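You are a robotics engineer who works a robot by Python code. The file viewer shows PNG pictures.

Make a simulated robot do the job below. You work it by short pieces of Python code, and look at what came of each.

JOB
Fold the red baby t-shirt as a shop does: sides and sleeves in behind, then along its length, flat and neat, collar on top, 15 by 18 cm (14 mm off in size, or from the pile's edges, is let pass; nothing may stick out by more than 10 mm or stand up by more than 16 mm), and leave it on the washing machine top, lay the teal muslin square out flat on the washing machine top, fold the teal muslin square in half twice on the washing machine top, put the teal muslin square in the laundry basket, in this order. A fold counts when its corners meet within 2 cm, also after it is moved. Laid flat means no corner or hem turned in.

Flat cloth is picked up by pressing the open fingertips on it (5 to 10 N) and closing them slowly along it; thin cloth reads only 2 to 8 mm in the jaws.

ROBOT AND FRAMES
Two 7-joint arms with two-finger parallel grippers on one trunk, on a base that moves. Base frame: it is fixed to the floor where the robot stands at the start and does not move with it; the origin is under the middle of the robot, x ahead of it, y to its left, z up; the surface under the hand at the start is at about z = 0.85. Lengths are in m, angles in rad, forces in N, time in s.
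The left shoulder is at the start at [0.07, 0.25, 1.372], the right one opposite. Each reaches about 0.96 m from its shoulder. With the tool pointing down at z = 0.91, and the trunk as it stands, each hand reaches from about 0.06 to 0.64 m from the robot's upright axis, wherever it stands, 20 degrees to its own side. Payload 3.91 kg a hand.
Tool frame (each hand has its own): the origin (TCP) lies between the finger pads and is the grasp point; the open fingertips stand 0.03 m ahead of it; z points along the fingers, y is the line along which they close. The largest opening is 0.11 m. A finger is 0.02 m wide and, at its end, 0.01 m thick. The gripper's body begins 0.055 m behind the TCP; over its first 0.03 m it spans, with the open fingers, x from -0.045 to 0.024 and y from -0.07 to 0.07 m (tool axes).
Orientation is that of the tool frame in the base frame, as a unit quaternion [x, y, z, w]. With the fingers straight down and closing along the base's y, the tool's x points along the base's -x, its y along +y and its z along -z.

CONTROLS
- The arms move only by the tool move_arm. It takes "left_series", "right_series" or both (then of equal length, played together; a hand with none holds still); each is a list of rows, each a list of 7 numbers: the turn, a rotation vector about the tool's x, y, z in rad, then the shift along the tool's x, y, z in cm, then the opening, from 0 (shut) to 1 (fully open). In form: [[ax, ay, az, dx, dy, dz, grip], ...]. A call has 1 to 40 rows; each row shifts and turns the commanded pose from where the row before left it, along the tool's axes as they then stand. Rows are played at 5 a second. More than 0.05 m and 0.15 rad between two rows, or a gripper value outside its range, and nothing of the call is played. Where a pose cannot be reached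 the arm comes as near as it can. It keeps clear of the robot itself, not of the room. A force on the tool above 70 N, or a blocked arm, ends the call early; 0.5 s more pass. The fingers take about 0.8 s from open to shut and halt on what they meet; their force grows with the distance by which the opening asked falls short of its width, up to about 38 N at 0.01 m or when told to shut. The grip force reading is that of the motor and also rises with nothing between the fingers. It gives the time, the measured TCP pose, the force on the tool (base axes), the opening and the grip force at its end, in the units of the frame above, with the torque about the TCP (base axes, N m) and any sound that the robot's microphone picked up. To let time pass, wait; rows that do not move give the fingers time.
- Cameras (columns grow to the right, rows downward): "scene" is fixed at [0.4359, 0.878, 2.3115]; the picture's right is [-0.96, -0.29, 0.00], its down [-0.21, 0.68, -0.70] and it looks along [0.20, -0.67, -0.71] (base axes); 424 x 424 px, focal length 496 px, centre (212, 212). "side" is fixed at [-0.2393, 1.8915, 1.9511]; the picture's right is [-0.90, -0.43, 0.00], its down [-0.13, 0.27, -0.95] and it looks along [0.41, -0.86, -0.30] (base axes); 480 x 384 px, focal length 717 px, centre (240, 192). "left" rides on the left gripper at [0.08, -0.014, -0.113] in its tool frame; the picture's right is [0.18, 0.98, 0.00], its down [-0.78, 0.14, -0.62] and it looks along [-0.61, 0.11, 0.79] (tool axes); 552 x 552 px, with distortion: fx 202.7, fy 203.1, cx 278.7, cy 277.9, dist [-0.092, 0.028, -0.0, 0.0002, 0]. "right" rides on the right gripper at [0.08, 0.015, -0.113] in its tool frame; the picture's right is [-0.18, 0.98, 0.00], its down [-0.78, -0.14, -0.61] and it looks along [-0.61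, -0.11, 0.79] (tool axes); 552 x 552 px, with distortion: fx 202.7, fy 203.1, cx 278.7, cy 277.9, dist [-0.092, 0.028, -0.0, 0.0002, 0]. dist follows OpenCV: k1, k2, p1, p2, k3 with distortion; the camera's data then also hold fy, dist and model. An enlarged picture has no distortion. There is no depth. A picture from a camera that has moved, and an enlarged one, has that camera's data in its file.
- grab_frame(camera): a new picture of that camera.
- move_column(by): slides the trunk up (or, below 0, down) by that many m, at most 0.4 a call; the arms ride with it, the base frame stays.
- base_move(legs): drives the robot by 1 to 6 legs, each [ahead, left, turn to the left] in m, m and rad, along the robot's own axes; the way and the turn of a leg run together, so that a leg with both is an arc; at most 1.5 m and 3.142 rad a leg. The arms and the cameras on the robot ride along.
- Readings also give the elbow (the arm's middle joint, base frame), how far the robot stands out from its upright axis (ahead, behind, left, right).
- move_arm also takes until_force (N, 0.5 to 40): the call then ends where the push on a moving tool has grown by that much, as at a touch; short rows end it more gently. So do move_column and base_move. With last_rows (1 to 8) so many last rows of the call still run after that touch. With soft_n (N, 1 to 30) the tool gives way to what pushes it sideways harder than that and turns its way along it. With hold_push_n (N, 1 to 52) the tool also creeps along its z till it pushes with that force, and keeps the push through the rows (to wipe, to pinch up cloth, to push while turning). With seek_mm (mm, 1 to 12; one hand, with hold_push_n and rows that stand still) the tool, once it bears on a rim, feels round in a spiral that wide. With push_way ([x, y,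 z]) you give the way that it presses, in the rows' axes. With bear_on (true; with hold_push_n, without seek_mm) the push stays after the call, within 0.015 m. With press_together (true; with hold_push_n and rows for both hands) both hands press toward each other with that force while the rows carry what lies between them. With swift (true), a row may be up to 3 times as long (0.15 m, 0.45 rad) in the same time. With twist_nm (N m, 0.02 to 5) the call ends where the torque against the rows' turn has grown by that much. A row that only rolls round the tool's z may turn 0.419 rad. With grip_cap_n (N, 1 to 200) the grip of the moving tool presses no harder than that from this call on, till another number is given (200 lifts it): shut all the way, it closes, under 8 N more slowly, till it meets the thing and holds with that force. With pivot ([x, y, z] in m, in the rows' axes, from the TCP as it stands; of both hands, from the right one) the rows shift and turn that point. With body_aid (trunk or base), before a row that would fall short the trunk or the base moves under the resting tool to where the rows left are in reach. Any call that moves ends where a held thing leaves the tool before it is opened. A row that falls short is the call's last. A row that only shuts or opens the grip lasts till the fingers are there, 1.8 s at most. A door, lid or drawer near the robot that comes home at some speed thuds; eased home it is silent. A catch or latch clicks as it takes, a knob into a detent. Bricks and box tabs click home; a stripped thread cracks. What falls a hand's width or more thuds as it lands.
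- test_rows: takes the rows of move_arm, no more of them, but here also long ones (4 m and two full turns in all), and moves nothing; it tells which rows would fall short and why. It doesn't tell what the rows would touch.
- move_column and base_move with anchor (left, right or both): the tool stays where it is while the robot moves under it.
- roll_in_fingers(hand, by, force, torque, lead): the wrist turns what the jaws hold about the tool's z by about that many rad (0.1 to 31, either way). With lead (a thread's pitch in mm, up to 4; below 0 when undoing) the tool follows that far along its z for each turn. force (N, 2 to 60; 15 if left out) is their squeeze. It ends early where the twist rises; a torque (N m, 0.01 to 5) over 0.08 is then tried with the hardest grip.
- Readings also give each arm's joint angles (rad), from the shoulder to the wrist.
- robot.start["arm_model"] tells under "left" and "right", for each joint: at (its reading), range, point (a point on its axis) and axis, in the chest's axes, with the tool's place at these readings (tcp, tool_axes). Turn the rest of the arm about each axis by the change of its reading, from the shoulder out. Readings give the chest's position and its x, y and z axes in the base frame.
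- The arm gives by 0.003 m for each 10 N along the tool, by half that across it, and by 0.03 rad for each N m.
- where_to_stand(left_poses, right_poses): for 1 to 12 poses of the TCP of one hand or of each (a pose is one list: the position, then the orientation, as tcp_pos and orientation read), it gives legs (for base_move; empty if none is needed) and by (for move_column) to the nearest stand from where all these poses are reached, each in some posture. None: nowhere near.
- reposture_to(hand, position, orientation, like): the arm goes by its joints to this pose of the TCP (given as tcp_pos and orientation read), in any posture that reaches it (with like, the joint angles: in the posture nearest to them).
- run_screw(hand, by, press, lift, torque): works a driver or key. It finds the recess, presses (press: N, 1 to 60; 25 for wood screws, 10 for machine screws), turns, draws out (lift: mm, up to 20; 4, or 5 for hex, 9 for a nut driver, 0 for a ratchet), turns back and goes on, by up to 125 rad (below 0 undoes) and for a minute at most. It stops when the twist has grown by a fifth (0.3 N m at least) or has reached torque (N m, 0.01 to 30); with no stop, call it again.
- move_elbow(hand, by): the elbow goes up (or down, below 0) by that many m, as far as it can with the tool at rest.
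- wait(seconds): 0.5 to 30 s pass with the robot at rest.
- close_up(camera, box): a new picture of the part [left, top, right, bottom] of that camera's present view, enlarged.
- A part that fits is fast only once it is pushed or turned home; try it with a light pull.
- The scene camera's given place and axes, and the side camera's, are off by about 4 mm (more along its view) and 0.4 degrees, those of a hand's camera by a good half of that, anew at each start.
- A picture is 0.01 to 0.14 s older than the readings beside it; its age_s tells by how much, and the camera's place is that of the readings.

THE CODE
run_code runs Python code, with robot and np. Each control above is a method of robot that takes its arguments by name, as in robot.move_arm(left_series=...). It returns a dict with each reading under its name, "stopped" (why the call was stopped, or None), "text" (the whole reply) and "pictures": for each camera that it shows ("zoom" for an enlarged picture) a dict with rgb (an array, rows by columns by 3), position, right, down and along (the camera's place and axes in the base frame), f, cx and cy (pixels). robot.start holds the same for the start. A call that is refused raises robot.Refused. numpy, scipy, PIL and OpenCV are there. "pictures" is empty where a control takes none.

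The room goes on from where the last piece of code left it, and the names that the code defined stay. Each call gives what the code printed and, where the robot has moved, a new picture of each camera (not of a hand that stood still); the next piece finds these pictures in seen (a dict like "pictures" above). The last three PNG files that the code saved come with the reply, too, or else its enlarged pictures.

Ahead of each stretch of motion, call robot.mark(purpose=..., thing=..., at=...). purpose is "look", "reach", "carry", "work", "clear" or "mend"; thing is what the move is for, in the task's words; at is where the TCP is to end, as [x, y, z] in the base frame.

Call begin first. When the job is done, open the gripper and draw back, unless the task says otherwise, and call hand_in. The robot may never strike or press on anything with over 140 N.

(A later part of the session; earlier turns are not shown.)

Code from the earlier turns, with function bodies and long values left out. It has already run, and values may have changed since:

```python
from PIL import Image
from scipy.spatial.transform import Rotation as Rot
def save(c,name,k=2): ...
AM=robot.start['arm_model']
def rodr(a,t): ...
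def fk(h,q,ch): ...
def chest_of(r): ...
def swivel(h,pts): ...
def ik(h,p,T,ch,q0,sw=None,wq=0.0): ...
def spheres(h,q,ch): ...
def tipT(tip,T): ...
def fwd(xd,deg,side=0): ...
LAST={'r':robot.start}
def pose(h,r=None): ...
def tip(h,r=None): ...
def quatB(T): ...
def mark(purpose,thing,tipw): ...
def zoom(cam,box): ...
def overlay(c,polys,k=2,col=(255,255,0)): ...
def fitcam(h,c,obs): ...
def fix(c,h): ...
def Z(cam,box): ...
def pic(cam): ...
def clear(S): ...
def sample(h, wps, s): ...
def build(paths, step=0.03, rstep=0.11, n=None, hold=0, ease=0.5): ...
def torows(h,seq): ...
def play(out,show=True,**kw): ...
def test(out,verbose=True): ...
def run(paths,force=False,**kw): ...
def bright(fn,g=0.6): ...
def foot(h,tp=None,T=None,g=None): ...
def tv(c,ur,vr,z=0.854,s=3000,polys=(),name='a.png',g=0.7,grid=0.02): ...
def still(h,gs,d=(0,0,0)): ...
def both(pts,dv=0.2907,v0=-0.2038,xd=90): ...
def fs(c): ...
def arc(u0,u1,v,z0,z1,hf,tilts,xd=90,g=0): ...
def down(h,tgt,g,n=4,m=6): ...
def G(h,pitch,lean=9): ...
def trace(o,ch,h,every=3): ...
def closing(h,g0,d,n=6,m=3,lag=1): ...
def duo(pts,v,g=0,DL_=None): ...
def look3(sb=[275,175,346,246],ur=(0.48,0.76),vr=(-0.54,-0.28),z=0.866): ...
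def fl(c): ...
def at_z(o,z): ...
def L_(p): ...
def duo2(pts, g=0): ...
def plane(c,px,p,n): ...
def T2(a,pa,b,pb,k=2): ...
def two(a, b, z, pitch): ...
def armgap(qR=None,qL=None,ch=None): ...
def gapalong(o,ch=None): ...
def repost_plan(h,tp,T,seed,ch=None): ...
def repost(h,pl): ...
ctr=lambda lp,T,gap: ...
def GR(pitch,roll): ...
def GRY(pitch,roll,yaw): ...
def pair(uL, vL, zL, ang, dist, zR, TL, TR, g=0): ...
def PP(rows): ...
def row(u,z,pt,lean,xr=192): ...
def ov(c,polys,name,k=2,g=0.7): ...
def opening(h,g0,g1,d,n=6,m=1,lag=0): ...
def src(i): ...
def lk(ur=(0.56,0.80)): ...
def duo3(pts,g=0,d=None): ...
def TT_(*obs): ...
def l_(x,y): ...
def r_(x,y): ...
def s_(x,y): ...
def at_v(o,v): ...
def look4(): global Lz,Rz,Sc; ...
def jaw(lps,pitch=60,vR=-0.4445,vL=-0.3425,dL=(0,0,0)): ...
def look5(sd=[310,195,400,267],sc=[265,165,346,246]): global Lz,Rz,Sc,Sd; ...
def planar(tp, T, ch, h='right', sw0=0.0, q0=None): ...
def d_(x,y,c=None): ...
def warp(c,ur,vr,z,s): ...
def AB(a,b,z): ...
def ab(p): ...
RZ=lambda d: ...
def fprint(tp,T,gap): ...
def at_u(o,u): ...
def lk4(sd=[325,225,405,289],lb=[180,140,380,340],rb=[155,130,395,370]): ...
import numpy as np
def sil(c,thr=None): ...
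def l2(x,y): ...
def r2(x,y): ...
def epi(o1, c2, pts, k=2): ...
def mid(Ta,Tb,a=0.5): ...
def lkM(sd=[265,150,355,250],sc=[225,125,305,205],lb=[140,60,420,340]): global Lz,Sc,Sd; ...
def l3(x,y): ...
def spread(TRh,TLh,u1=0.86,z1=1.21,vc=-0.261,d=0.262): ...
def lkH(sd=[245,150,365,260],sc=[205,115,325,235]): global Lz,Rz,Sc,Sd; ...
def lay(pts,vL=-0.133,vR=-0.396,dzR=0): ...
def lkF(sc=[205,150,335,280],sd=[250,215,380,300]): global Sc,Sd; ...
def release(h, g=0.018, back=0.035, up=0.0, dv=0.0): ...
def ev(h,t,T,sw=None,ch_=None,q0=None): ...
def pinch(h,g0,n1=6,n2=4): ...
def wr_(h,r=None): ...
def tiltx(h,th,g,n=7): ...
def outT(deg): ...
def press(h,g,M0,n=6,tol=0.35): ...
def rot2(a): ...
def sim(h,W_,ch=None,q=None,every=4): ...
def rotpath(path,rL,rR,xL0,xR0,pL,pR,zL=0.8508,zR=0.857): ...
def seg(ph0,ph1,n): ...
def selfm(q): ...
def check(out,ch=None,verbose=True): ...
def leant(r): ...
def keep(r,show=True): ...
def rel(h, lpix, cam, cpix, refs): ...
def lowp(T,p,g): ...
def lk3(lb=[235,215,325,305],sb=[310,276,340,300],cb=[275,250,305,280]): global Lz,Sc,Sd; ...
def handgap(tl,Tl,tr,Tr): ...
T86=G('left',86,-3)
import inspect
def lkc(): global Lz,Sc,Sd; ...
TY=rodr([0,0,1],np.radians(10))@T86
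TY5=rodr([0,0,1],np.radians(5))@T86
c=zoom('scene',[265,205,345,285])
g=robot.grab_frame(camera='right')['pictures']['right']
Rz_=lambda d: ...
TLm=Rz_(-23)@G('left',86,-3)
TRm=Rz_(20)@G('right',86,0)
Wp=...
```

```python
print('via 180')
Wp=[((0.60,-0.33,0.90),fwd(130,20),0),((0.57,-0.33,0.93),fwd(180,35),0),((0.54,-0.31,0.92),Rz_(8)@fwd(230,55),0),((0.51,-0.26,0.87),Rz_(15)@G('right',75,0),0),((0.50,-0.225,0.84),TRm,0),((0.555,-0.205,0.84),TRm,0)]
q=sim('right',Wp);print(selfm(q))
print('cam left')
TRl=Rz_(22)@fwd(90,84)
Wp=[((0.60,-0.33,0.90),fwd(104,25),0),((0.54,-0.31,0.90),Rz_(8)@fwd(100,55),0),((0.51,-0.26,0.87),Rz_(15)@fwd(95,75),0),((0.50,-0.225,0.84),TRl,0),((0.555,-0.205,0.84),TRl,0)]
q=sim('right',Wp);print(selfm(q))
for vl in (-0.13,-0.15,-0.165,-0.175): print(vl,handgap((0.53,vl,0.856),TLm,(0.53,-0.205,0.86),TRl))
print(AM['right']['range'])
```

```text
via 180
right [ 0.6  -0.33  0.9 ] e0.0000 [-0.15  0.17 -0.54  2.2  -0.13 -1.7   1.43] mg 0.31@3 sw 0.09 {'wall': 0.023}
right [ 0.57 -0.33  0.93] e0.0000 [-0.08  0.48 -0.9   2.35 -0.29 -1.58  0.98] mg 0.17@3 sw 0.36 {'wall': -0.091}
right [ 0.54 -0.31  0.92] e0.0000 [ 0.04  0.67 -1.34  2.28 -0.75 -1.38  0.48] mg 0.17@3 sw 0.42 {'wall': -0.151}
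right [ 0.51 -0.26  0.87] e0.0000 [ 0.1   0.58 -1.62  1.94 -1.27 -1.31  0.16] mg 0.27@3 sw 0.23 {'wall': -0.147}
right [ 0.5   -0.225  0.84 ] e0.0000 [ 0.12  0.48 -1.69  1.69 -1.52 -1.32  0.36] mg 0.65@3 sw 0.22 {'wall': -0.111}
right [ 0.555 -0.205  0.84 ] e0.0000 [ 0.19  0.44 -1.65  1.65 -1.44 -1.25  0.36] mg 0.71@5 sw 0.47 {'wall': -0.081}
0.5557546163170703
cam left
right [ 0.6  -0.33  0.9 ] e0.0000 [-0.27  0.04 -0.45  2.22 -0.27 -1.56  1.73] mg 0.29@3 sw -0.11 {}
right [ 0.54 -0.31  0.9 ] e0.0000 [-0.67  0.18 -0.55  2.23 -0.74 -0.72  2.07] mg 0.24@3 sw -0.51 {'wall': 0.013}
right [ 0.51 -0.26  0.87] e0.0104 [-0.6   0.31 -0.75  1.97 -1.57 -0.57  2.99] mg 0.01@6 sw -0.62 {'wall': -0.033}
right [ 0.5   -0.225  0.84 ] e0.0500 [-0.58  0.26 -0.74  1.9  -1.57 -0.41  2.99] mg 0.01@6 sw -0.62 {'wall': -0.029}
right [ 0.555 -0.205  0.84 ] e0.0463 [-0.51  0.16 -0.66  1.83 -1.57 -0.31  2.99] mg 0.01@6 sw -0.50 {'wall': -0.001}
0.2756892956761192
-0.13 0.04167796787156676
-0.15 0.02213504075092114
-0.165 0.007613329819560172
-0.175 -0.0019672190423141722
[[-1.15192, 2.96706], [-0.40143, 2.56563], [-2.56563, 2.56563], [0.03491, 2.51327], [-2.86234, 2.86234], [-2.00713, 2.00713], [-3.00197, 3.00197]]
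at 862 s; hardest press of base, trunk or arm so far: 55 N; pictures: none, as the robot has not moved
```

```python
def rollpath(p0,p1,pit,yaw,x0=104,x1=270,n=4):
    return [(np.array(p0)+(np.array(p1)-p0)*a,Rz_(yaw)@fwd(x0+(x1-x0)*a,pit),0) for a in np.linspace(0,1,n+1)[1:]]
for pit,yaw,x0 in ((55,10,90),(60,25,80),(45,25,70)):
    print('---',pit,yaw,x0)
    Wp=[((0.60,-0.31,0.90),fwd(95,25),0),((0.56,-0.27,0.91),Rz_(yaw)@fwd(x0,pit),0)]+rollpath((0.56,-0.27,0.91),(0.53,-0.24,0.89),pit,yaw,x0)+[((0.50,-0.225,0.84),TRm,0),((0.555,-0.205,0.84),TRm,0)]
    q=sim('right',Wp);print(selfm(q))
ch=chest_of(LAST['r'])
qq,e=ik('right',tipT(np.array((0.555,-0.205,0.84)),TRm),TRm,ch,np.array([-0.45,0.1,-0.75,1.65,-2.05,-0.8,0.45]),wq=0.002);print(qq.round(2),e,clear(spheres('right',qq,ch)),swivel('right',fk('right',qq,ch)[2]),selfm(qq))
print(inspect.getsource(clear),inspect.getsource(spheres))
```

```text
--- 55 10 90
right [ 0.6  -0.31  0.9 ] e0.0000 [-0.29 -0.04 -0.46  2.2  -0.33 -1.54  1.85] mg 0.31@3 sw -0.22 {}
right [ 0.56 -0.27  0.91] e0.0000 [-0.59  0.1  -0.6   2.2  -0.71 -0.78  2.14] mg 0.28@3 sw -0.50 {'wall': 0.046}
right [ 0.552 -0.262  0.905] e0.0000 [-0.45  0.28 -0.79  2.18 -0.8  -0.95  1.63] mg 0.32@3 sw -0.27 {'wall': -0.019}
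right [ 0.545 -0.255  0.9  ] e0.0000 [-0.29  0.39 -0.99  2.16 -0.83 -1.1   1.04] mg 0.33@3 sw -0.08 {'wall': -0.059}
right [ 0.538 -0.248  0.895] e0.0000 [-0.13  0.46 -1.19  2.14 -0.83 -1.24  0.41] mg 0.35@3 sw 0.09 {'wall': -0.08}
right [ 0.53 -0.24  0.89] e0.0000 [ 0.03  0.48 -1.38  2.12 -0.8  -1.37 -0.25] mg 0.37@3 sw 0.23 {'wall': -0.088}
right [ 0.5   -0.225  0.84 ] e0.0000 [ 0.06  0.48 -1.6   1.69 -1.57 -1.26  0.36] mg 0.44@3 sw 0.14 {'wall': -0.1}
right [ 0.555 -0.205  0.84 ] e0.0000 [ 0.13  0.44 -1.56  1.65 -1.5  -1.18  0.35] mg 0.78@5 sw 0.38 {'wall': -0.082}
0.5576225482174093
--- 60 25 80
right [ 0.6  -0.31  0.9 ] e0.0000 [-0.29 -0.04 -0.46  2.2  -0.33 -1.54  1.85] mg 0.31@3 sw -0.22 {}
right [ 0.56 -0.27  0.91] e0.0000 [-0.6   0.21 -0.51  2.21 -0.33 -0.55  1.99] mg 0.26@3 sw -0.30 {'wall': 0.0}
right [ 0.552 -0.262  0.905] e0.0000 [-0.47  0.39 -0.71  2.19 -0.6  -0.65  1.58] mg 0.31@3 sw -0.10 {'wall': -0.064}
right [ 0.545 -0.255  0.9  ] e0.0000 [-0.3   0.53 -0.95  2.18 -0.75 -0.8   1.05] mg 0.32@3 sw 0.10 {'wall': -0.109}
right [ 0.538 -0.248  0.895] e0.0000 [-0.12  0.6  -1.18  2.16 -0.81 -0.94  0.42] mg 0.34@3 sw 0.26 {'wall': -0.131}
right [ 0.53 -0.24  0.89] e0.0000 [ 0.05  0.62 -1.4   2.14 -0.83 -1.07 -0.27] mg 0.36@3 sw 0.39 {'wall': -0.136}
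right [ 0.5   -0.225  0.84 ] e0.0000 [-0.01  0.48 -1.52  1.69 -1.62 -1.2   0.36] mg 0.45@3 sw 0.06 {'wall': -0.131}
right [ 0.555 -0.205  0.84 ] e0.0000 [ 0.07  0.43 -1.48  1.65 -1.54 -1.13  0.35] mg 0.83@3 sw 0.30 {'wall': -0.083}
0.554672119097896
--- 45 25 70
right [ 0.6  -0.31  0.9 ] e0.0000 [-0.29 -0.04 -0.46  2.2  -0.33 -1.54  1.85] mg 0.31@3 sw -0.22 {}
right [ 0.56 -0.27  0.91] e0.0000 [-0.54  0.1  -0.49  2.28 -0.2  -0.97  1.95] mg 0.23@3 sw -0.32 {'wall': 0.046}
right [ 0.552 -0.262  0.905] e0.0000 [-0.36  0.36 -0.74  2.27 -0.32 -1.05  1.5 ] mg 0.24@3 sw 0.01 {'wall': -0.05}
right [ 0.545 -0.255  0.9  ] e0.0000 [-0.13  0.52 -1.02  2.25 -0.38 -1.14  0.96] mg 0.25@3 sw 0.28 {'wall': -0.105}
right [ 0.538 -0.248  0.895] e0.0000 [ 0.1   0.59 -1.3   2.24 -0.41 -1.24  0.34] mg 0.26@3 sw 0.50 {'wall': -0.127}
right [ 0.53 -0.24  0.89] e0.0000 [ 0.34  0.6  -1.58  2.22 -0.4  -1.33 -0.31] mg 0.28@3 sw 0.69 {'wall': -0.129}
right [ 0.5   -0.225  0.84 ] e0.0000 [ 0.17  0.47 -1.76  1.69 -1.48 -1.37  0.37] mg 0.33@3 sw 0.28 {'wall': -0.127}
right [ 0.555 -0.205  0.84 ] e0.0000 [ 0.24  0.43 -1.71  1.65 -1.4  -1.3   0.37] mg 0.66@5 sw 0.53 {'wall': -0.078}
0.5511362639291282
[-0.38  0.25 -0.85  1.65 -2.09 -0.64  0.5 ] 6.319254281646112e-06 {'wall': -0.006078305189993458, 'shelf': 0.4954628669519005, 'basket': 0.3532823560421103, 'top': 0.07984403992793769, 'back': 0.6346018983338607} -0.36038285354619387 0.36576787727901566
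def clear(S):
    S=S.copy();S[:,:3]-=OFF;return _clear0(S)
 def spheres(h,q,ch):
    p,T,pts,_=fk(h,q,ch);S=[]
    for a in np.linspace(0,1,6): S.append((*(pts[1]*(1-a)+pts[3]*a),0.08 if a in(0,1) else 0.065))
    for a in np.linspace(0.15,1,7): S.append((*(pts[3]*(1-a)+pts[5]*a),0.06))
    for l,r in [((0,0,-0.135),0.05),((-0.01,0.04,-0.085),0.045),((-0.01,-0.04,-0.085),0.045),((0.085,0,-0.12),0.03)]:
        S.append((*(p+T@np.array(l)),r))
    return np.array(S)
at 862 s; hardest press of base, trunk or arm so far: 55 N; pictures: none, as the robot has not moved
```

```python
def chs(ch,dv=0,du=0,dz=0): return (ch[0]+np.array([du,dv,dz]),ch[1])
def sim2(h,t0,T0,q,ch,W_,quiet=False):
    rg=np.array(AM[h]['range']);t0=np.array(t0,float);worst={}
    for wp in W_:
        t1,T1=np.array(wp[0],float),wp[1];ch1=wp[3] if len(wp)>3 else ch
        n=int(max(np.linalg.norm(t1-t0)/0.02,np.linalg.norm(ch1[0]-ch[0])/0.02,Rot.from_matrix(T0.T@T1).magnitude()/0.1,1))+1;w={};mg=np.ones(7)*9;em=0;sm=9
        for a in np.linspace(0,1,n+1)[1:]:
            c=(ch[0]+(ch1[0]-ch[0])*a,ch[1]);T=mid(T0,T1,a);q,e=ik(h,tipT(t0+(t1-t0)*a,T),T,c,q,wq=0.002);em=max(em,e);mg=np.minimum(mg,np.minimum(q-rg[:,0],rg[:,1]-q));sm=min(sm,selfm(q))
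            for k,v in clear(spheres(h,q,c)).items(): w[k]=min(w.get(k,9),v)
        ch=ch1
        if not quiet: print(h[0],t1.round(3),'e%.4f'%em,q.round(2),'mg %.2f@%d'%(mg.min(),mg.argmin()),'sw %.2f self %.2f'%(swivel(h,fk(h,q,ch)[2]),sm),{k:round(v,3) for k,v in w.items() if v<0.06})
        t0,T0=t1,T1
    return q
ch0=chest_of(LAST['r']);qR=np.array(LAST['r']['right_joint angles']);qL=np.array(LAST['r']['left_joint angles'])
for dv in (0.12,0.18):
    ch1=chs(ch0,dv);print('== dv',dv)
    Wp=[((0.60,-0.32,0.91),fwd(110,25),0),((0.60,-0.32,0.91),fwd(110,25),0,ch1),((0.56,-0.29,0.92),Rz_(5)@fwd(130,55),0)]+rollpath((0.56,-0.29,0.92),(0.53,-0.25,0.89),55,5,130,n=3)+[((0.50,-0.225,0.84),TRm,0),((0.555,-0.205,0.84),TRm,0)]
    q=sim2('right',tip('right'),pose('right')[1],qR,ch0,Wp)
    q=sim2('left',tip('left'),pose('left')[1],qL,ch0,[(tip('left'),pose('left')[1],0,ch1),((0.525,-0.130,0.856),TLm,0),((0.54,-0.165,0.84),TLm,0),((0.53,-0.07,0.856),Rz_(10)@T86,0)])
```

```text
== dv 0.12
r [ 0.6  -0.32  0.91] e0.0000 [-0.24  0.06 -0.5   2.23 -0.27 -1.6   1.67] mg 0.28@3 sw -0.09 self 0.15 {}
r [ 0.6  -0.32  0.91] e0.0000 [-0.32  0.26 -0.22  2.32  0.02 -1.53  1.58] mg 0.19@3 sw 0.25 self 0.21 {}
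r [ 0.56 -0.29  0.92] e0.0000 [-0.68  0.38 -0.37  2.33 -0.52 -0.75  1.58] mg 0.15@3 sw 0.14 self 0.40 {'wall': 0.053}
r [ 0.55  -0.277  0.91 ] e0.0000 [-0.57  0.57 -0.59  2.31 -0.7  -0.89  1.09] mg 0.18@3 sw 0.26 self 0.52 {'wall': -0.01}
r [ 0.54  -0.263  0.9  ] e0.0000 [-0.42  0.68 -0.83  2.28 -0.79 -1.03  0.48] mg 0.21@3 sw 0.33 self 0.70 {'wall': -0.044}
r [ 0.53 -0.25  0.89] e0.0000 [-0.27  0.74 -1.04  2.25 -0.84 -1.15 -0.2 ] mg 0.24@3 sw 0.35 self 0.81 {'wall': -0.057}
r [ 0.5   -0.225  0.84 ] e0.0000 [-0.21  0.72 -1.26  1.78 -1.81 -1.06  0.58] mg 0.32@3 sw 0.05 self 0.84 {'wall': -0.062}
r [ 0.555 -0.205  0.84 ] e0.0000 [-0.13  0.67 -1.22  1.76 -1.73 -0.97  0.54] mg 0.74@3 sw 0.53 self 0.79 {'wall': -0.046}
l [ 0.561 -0.142  0.845] e0.0000 [-0.43 -0.12 -0.78  1.43 -2.13 -0.99  0.37] mg 0.28@1 sw -0.74 self -0.00 {}
l [ 0.525 -0.13   0.856] e0.0000 [-0.42  0.24 -0.89  1.69 -2.1  -0.63  0.45] mg 0.35@1 sw -0.49 self 0.07 {}
l [ 0.54  -0.165  0.84 ] e0.0000 [-0.37  0.15 -0.91  1.58 -2.12 -0.64  0.46] mg 0.56@1 sw -0.46 self 0.27 {}
l [ 0.53  -0.07   0.856] e0.0000 [-0.54 -0.02 -0.74  1.59 -2.1  -1.02  0.37] mg 0.38@1 sw -0.83 self 0.10 {}
== dv 0.18
r [ 0.6  -0.32  0.91] e0.0000 [-0.24  0.06 -0.5   2.23 -0.27 -1.6   1.67] mg 0.28@3 sw -0.09 self 0.15 {}
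r [ 0.6  -0.32  0.91] e0.0000 [-0.37  0.35 -0.07  2.32  0.18 -1.48  1.53] mg 0.19@3 sw 0.46 self 0.21 {}
r [ 0.56 -0.29  0.92] e0.0000 [-0.77  0.38 -0.15  2.34 -0.27 -0.62  1.42] mg 0.14@3 sw 0.58 self 0.48 {}
r [ 0.55  -0.277  0.91 ] e0.0000 [-0.72  0.58 -0.34  2.32 -0.56 -0.71  1.01] mg 0.17@3 sw 0.72 self 0.53 {'wall': 0.04}
r [ 0.54  -0.263  0.9  ] e0.0000 [-0.6   0.75 -0.58  2.3  -0.74 -0.85  0.48] mg 0.19@3 sw 0.81 self 0.72 {'wall': -0.008}
r [ 0.53 -0.25  0.89] e0.0000 [-0.45  0.84 -0.81  2.28 -0.82 -0.98 -0.16] mg 0.22@3 sw 0.79 self 0.88 {'wall': -0.03}
r [ 0.5   -0.225  0.84 ] e0.0000 [-0.36  0.8  -1.04  1.79 -1.94 -0.98  0.74] mg 0.30@3 sw 1.91 self 0.92 {'wall': -0.029}
r [ 0.555 -0.205  0.84 ] e0.0000 [-0.28  0.74 -1.01  1.77 -1.88 -0.87  0.7 ] mg 0.73@3 sw 1.05 self 0.86 {'wall': -0.011}
l [ 0.561 -0.142  0.845] e0.0000 [-0.38 -0.24 -0.82  1.28 -2.17 -1.06  0.37] mg 0.17@1 sw -0.76 self -0.12 {}
l [ 0.525 -0.13   0.856] e0.0000 [-0.4   0.11 -0.93  1.6  -2.12 -0.64  0.39] mg 0.24@1 sw -0.56 self -0.05 {}
l [ 0.54  -0.165  0.84 ] e0.0000 [-0.34  0.03 -0.95  1.47 -2.14 -0.67  0.42] mg 0.43@1 sw -0.52 self 0.15 {}
l [ 0.53  -0.07   0.856] e0.0000 [-0.5  -0.13 -0.79  1.47 -2.14 -1.07  0.36] mg 0.27@1 sw -0.85 self -0.01 {}
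at 862 s; hardest press of base, trunk or arm so far: 55 N; pictures: none, as the robot has not moved
```

```python
for pit,yaw,vr in ((58,10,-0.225),(58,20,-0.21),(66,12,-0.225),(50,15,-0.215)):
    TR_=Rz_(yaw)@fwd(90,pit);print('==',pit,yaw,vr)
    Wp=[((0.595,-0.32,0.89),fwd(100,24),0),((0.53,-0.27,0.885),mid(fwd(100,24),TR_,0.75),0),((0.515,vr-0.01,0.865),TR_,0),((0.555,vr,0.85),TR_,0),((0.53,vr,0.87),TR_,0)]
    q=sim2('right',tip('right'),pose('right')[1],qR,ch0,Wp)
    print([ (vl,round(handgap((0.53,vl,0.856),TLm,(0.53,vr,0.865),TR_),3)) for vl in (-0.13,-0.15,-0.165,-0.175)])
```

```text
== 58 10 -0.225
r [ 0.595 -0.32   0.89 ] e0.0000 [-0.29  0.01 -0.45  2.2  -0.29 -1.54  1.79] mg 0.32@3 sw -0.17 self 0.13 {}
r [ 0.53  -0.27   0.885] e0.0000 [-0.64  0.09 -0.61  2.18 -0.72 -0.83  2.14] mg 0.29@3 sw -0.61 self 0.15 {'wall': 0.049}
r [ 0.515 -0.235  0.865] e0.0000 [-0.72  0.   -0.6   2.03 -1.06 -0.54  2.38] mg 0.38@3 sw -0.89 self 0.12 {'wall': 0.058}
r [ 0.555 -0.225  0.85 ] e0.0000 [-0.61 -0.02 -0.59  1.96 -0.98 -0.57  2.35] mg 0.38@1 sw -0.72 self 0.10 {}
r [ 0.53  -0.225  0.87 ] e0.0000 [-0.68 -0.01 -0.61  2.03 -1.02 -0.58  2.34] mg 0.39@1 sw -0.82 self 0.11 {}
[(-0.13, np.float64(0.018)), (-0.15, np.float64(0.003)), (-0.165, np.float64(-0.007)), (-0.175, np.float64(-0.012))]
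== 58 20 -0.21
r [ 0.595 -0.32   0.89 ] e0.0000 [-0.29  0.01 -0.45  2.2  -0.29 -1.54  1.79] mg 0.32@3 sw -0.17 self 0.13 {}
r [ 0.53  -0.27   0.885] e0.0000 [-0.62  0.16 -0.59  2.21 -0.54 -0.79  1.99] mg 0.27@3 sw -0.48 self 0.16 {'wall': 0.021}
r [ 0.515 -0.22   0.865] e0.0000 [-0.69  0.06 -0.6   2.05 -0.77 -0.48  2.1 ] mg 0.35@3 sw -0.78 self 0.18 {'wall': 0.031}
r [ 0.555 -0.21   0.85 ] e0.0000 [-0.57  0.05 -0.6   1.97 -0.71 -0.51  2.08] mg 0.45@1 sw -0.60 self 0.17 {}
r [ 0.53 -0.21  0.87] e0.0000 [-0.65  0.05 -0.62  2.05 -0.74 -0.52  2.07] mg 0.45@1 sw -0.71 self 0.17 {}
[(-0.13, np.float64(0.031)), (-0.15, np.float64(0.015)), (-0.165, np.float64(0.005)), (-0.175, np.float64(-0.001))]
== 66 12 -0.225
r [ 0.595 -0.32   0.89 ] e0.0000 [-0.29  0.01 -0.45  2.2  -0.29 -1.54  1.79] mg 0.32@3 sw -0.17 self 0.13 {}
r [ 0.53  -0.27   0.885] e0.0000 [-0.69  0.09 -0.57  2.15 -0.8  -0.65  2.19] mg 0.29@3 sw -0.69 self 0.16 {'wall': 0.043}
r [ 0.515 -0.235  0.865] e0.0001 [-0.79 -0.07 -0.49  1.97 -1.42 -0.27  2.67] mg 0.33@6 sw -1.08 self 0.05 {}
r [ 0.555 -0.225  0.85 ] e0.0000 [-0.67 -0.07 -0.5   1.9  -1.28 -0.31  2.58] mg 0.33@1 sw -0.87 self 0.05 {}
r [ 0.53  -0.225  0.87 ] e0.0000 [-0.75 -0.07 -0.52  1.97 -1.32 -0.32  2.58] mg 0.33@1 sw -0.98 self 0.05 {}
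[(-0.13, np.float64(0.025)), (-0.15, np.float64(0.009)), (-0.165, np.float64(-0.002)), (-0.175, np.float64(-0.008))]
== 50 15 -0.215
r [ 0.595 -0.32   0.89 ] e0.0000 [-0.29  0.01 -0.45  2.2  -0.29 -1.54  1.79] mg 0.32@3 sw -0.17 self 0.13 {}
r [ 0.53  -0.27   0.885] e0.0000 [-0.59  0.12 -0.61  2.22 -0.54 -0.97  1.99] mg 0.28@3 sw -0.48 self 0.15 {'wall': 0.04}
r [ 0.515 -0.225  0.865] e0.0000 [-0.64  0.06 -0.66  2.09 -0.74 -0.74  2.12] mg 0.33@3 sw -0.69 self 0.18 {'wall': 0.046}
r [ 0.555 -0.215  0.85 ] e0.0000 [-0.53  0.03 -0.64  2.01 -0.68 -0.76  2.1 ] mg 0.43@1 sw -0.55 self 0.15 {}
r [ 0.53  -0.215  0.87 ] e0.0000 [-0.6   0.04 -0.67  2.08 -0.72 -0.77  2.09] mg 0.43@3 sw -0.64 self 0.16 {}
[(-0.13, np.float64(0.023)), (-0.15, np.float64(0.009)), (-0.165, np.float64(0.0)), (-0.175, np.float64(-0.005))]
at 862 s; hardest press of base, trunk or arm so far: 55 N; pictures: none, as the robot has not moved
```

```python
mark('mend','teal muslin square',(0.515,-0.125,0.878))
TLa=Rz_(-8)@T86
r=run({'left':[((0.556,-0.141,0.848),TY5,0.024),((0.545,-0.139,0.853),T86,0.008),((0.541,-0.138,0.855),T86,0.0)]},step=0.008,hold=2)
print(LAST['r']['left_finger_gap'],LAST['r']['left_grip_force'])
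lkc()
```

```text
chk left 6 err 0.0000 marg [0.61 0.51 1.86 0.79 0.82 1.12 2.57] end sw -0.64 {}
t 863.3 stopped None stand [ 0.2101 -0.2248  0.0236  1.3683]
  left tip [ 0.5406 -0.1378  0.8551] z [ 1.    0.04 -0.07] x [-0.04  1.   -0.  ] F [ 0.9 -0.2 -0.4] gap 0.0023 gf 36.4
     q [-0.54  0.2  -0.71  1.73 -2.04 -0.83  0.43] elb [0.079 0.089 1.023] sw -0.64 {}
  right tip [ 0.605  -0.3246  0.8604] z [ 0.29  0.   -0.96] x [-0.24  0.97 -0.07] F [-0.3  0.6  5.3] gap 0.0 gf 29.0
     q [-0.22  0.01 -0.42  2.1  -0.2  -1.62  1.71] elb [ 0.214 -0.47   0.974] sw -0.11 {'top': 0.07}
0.0023 36.4
at 863 s; hardest press of base, trunk or arm so far: 55 N; pictures: scene, left, side, a.png, b.png, c.png
```

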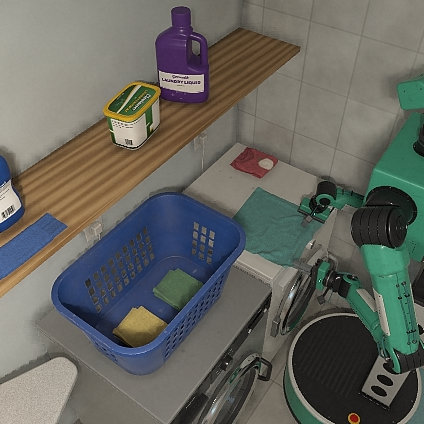

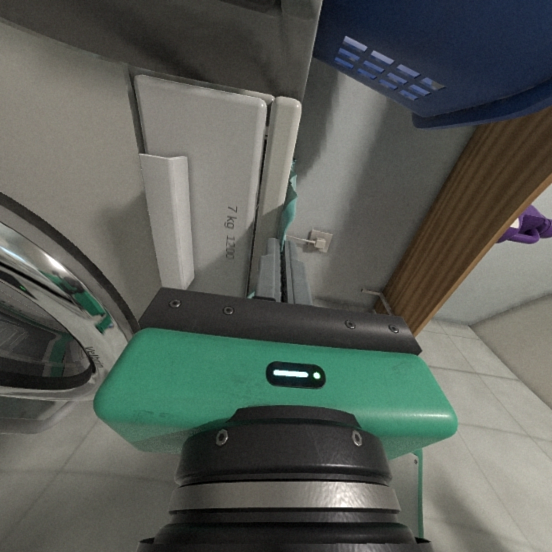

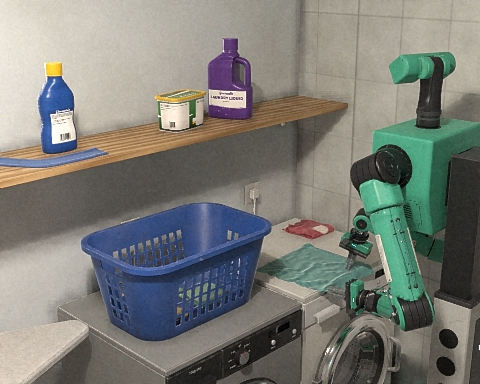

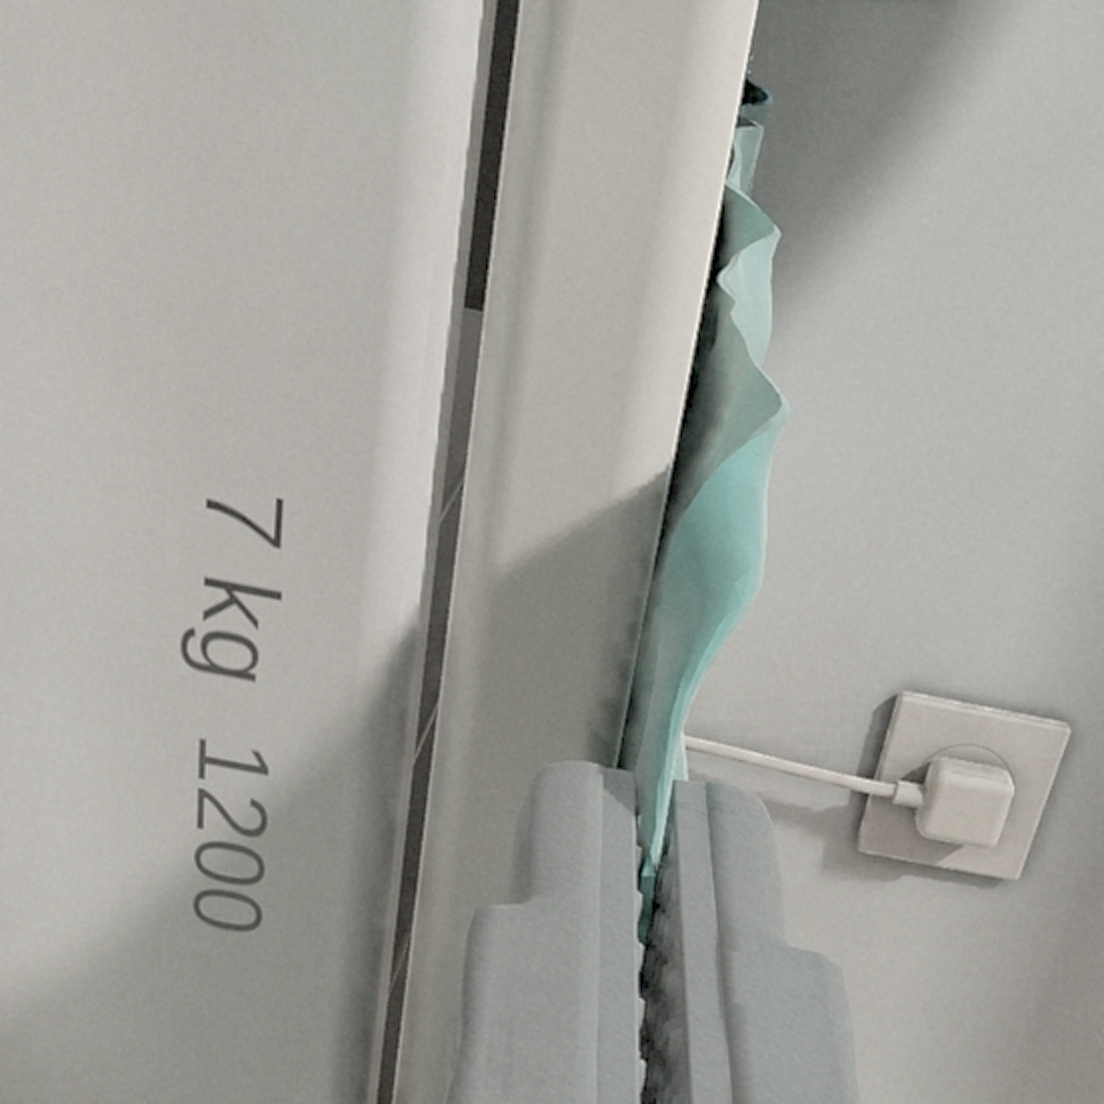

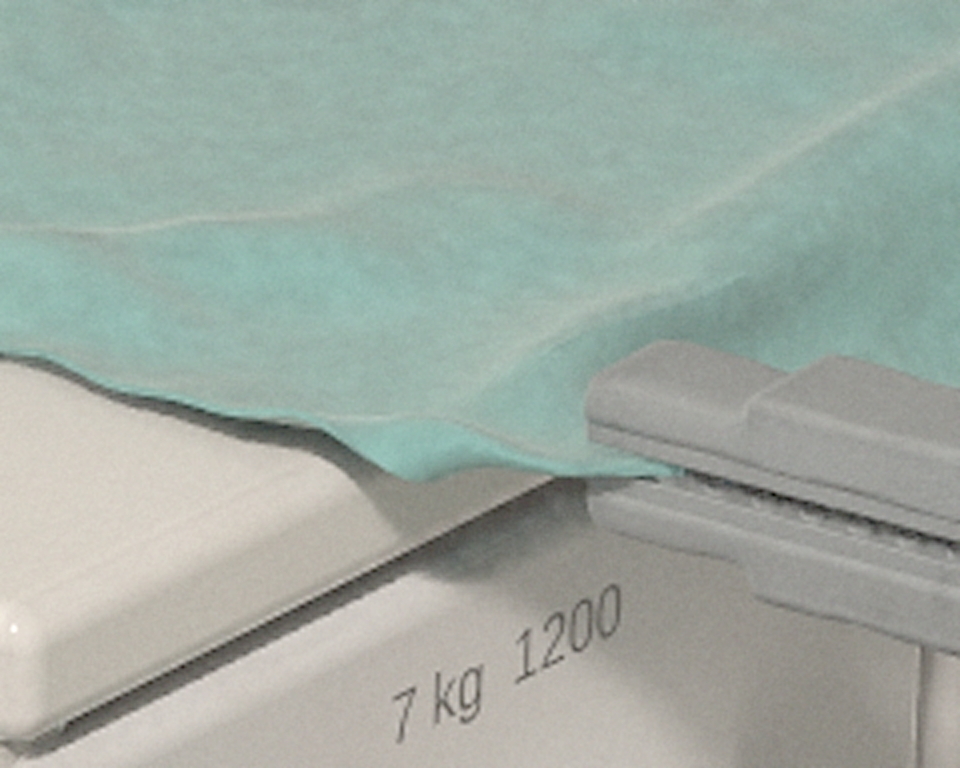

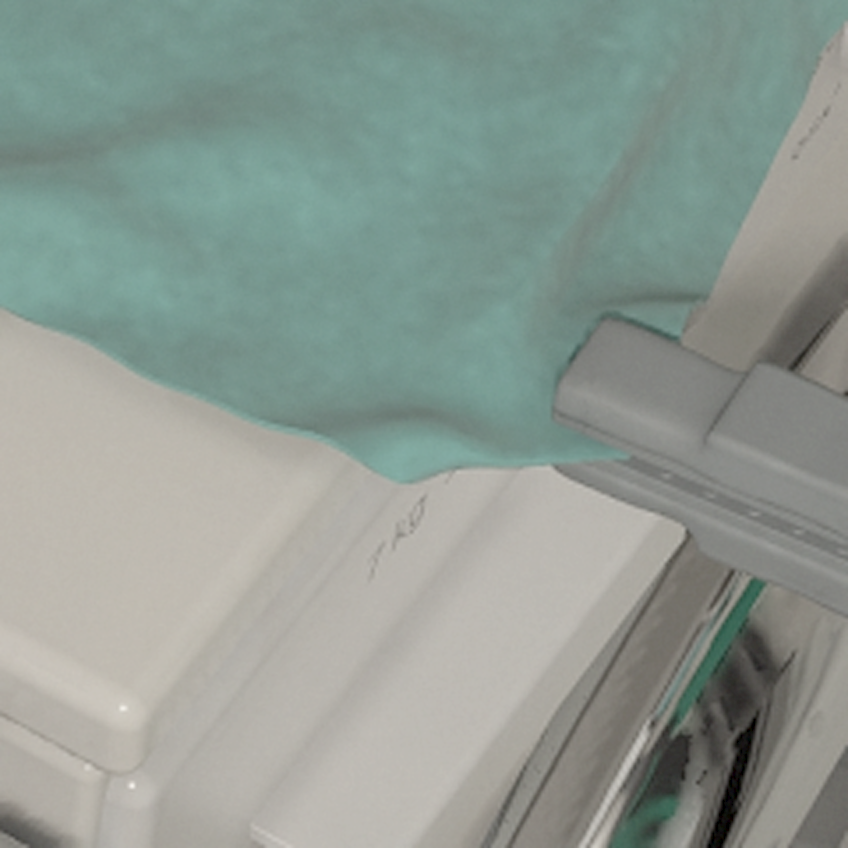

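```python
TLa=Rz_(-12)@G('left',80,-3)
r=run({'left':[((0.518,-0.122,0.893),TLa,0.0)]},step=0.015,hold=1)
Lz=fl(zoom('left',[190,130,350,290]));save(Lz,'a.png',2);bright('a.png',0.55)
c=zoom('side',[305,255,375,311]);save(c,'b.png',2);bright('b.png',0.6);Sd=fs(c)
c=zoom('scene',[265,205,345,285]);save(c,'c.png',2);bright('c.png',0.6);Sc=fs(c)
```

```text
chk left 5 err 0.0000 marg [0.49 0.62 1.87 0.53 0.85 1.23 2.6 ] end sw -0.62 {}
t 864.5 stopped None stand [ 0.2101 -0.2248  0.0236  1.3683]
  left tip [ 0.5184 -0.1233  0.8927] z [ 0.97 -0.15 -0.17] x [0.16 0.99 0.01] F [ 1.9 -3.7 -1.4] gap 0.0023 gf 36.3
     q [-0.66  0.34 -0.65  1.99 -1.88 -0.57  0.27] elb [0.047 0.145 1.058] sw -0.63 {}
  right tip [ 0.6044 -0.3237  0.8602] z [ 0.29  0.   -0.96] x [-0.24  0.97 -0.07] F [-1.   2.8  5.2] gap 0.0 gf 29.7
     q [-0.22  0.01 -0.42  2.1  -0.2  -1.62  1.71] elb [ 0.214 -0.469  0.974] sw -0.11 {'top': 0.071}
at 865 s; hardest press of base, trunk or arm so far: 55 N; pictures: scene, left, side, a.png, b.png, c.png
```

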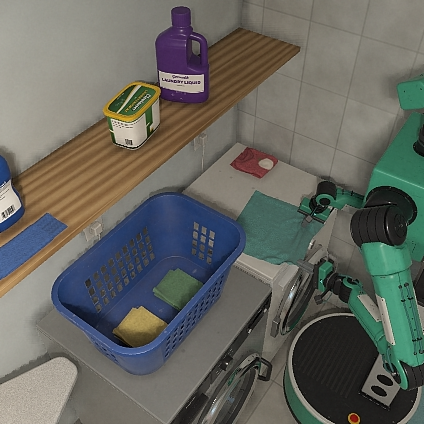

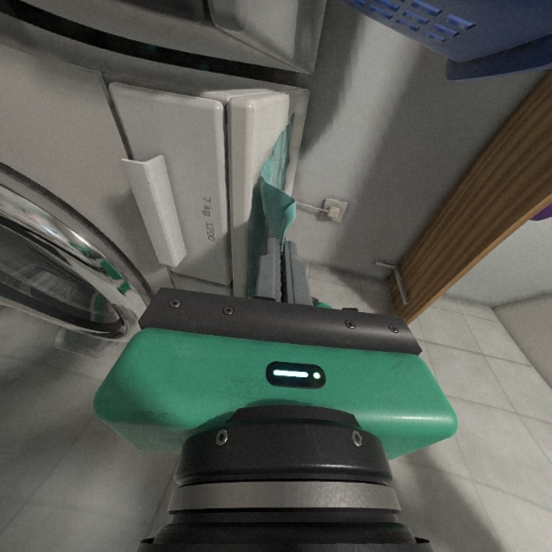

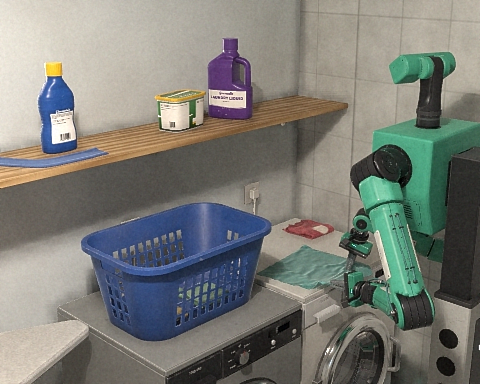

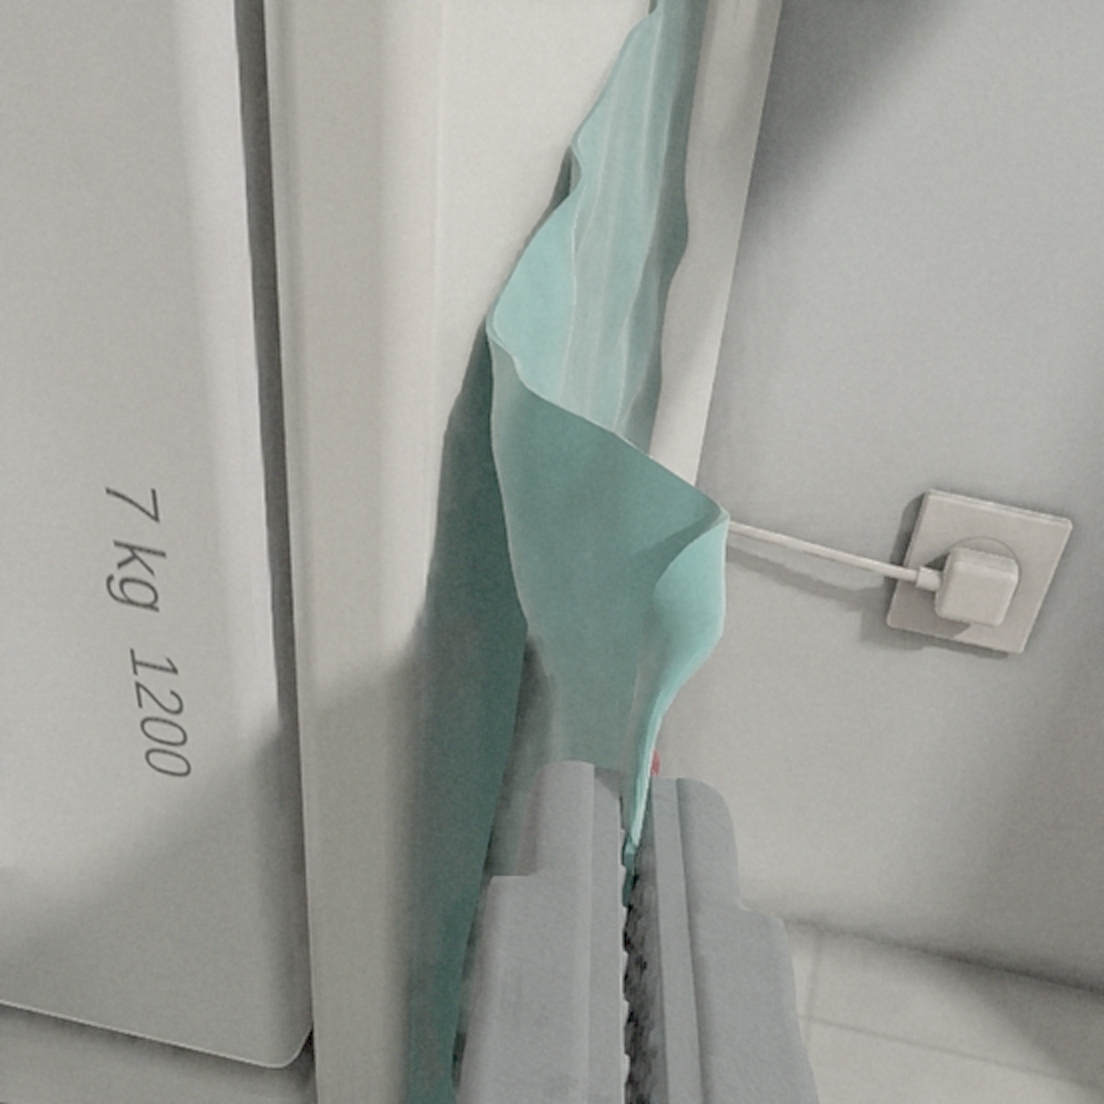

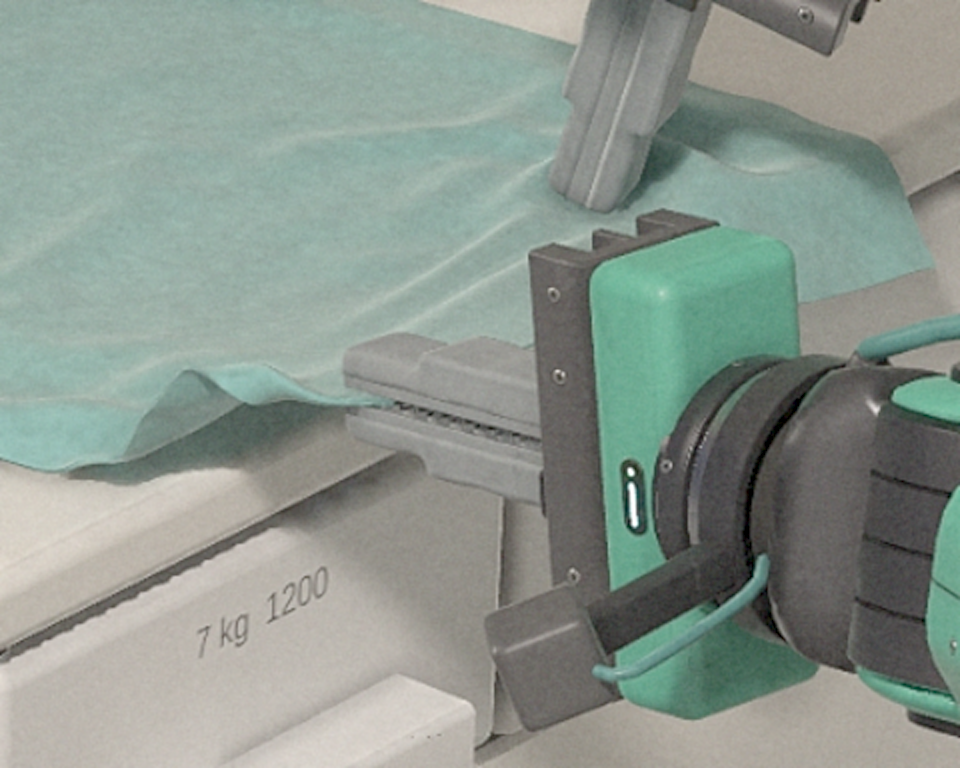

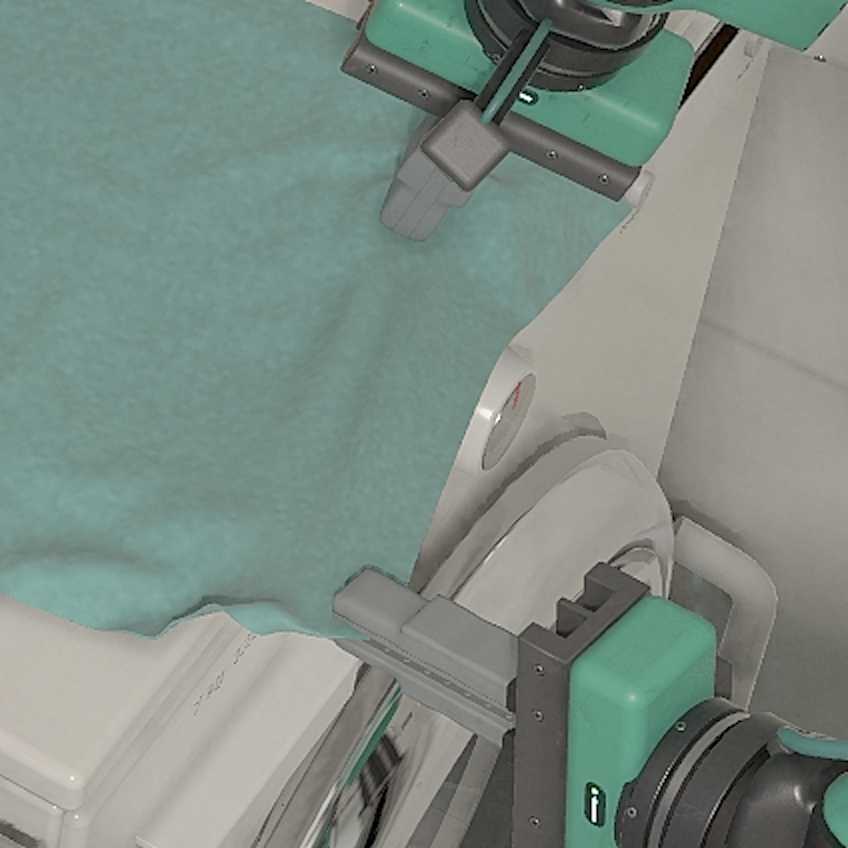

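```python
TR58=Rz_(14)@fwd(90,57)
Wp=[((0.598,-0.322,0.885),fwd(101,22),0.0),((0.54,-0.295,0.905),mid(fwd(101,22),TR58,0.65),0.025),((0.500,-0.262,0.880),TR58,0.05)]
q=sim('right',Wp+[((0.50,-0.255,0.85),TR58,0),((0.55,-0.245,0.84),TR58,0)])
print([round(handgap(tip('left'),pose('left')[1],w[0],w[1]),3) for w in Wp+[((0.50,-0.255,0.85),TR58,0),((0.55,-0.245,0.84),TR58,0)]])
mark('mend','teal muslin square',(0.55,-0.245,0.85))
r=run({'right':Wp},hold=1)
c=zoom('side',[305,255,375,311]);save(c,'b.png',2);bright('b.png',0.6);Sd=fs(c)
c=zoom('scene',[265,205,345,285]);save(c,'c.png',2);bright('c.png',0.6);Sc=fs(c)
Rz=zoom('right',[140,100,420,380]);save(Rz,'a.png',2);bright('a.png',0.6)
```

```text
right [ 0.598 -0.322  0.885] e0.0000 [-0.27  0.01 -0.44  2.18 -0.26 -1.57  1.77] mg 0.34@3 sw -0.15 {}
right [ 0.54  -0.295  0.905] e0.0000 [-0.59  0.14 -0.57  2.29 -0.49 -0.98  1.96] mg 0.23@3 sw -0.41 {'wall': 0.031}
right [ 0.5   -0.262  0.88 ] e0.0000 [-0.79  0.07 -0.55  2.14 -0.84 -0.5   2.18] mg 0.27@3 sw -0.90 {'wall': 0.031}
right [ 0.5   -0.255  0.85 ] e0.0000 [-0.78  0.03 -0.51  2.05 -0.9  -0.42  2.23] mg 0.37@0 sw -0.95 {}
right [ 0.55  -0.245  0.84 ] e0.0000 [-0.63  0.03 -0.53  1.98 -0.79 -0.5   2.19] mg 0.42@0 sw -0.67 {}
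[np.float64(0.109), np.float64(0.065), np.float64(0.048), np.float64(0.036), np.float64(0.022)]
 chk right 10 err 0.0000 marg [0.36 0.41 1.99 0.22 2.02 0.4  0.83] end sw -0.91 {'wall': 0.031}
t 867.4 stopped None stand [ 0.2101 -0.2248  0.0236  1.3679]
  left tip [ 0.5179 -0.1224  0.893 ] z [ 0.97 -0.15 -0.17] x [0.15 0.99 0.01] F [ 0.8 -0.2 -0.2] gap 0.0023 gf 36.4
     q [-0.66  0.34 -0.65  1.99 -1.88 -0.58  0.27] elb [0.047 0.145 1.058] sw -0.63 {}
  right tip [ 0.5003 -0.2633  0.8782] z [ 0.81  0.2  -0.55] x [-0.24  0.97 -0.  ] F [ 0.1 -1.5 -0.1] gap 0.0502 gf 0.0
     q [-0.79  0.08 -0.55  2.14 -0.86 -0.5   2.19] elb [ 0.013 -0.498  1.075] sw -0.90 {'wall': 0.053}
at 867 s; hardest press of base, trunk or arm so far: 55 N; pictures: scene, right, side, b.png, c.png, a.png
```

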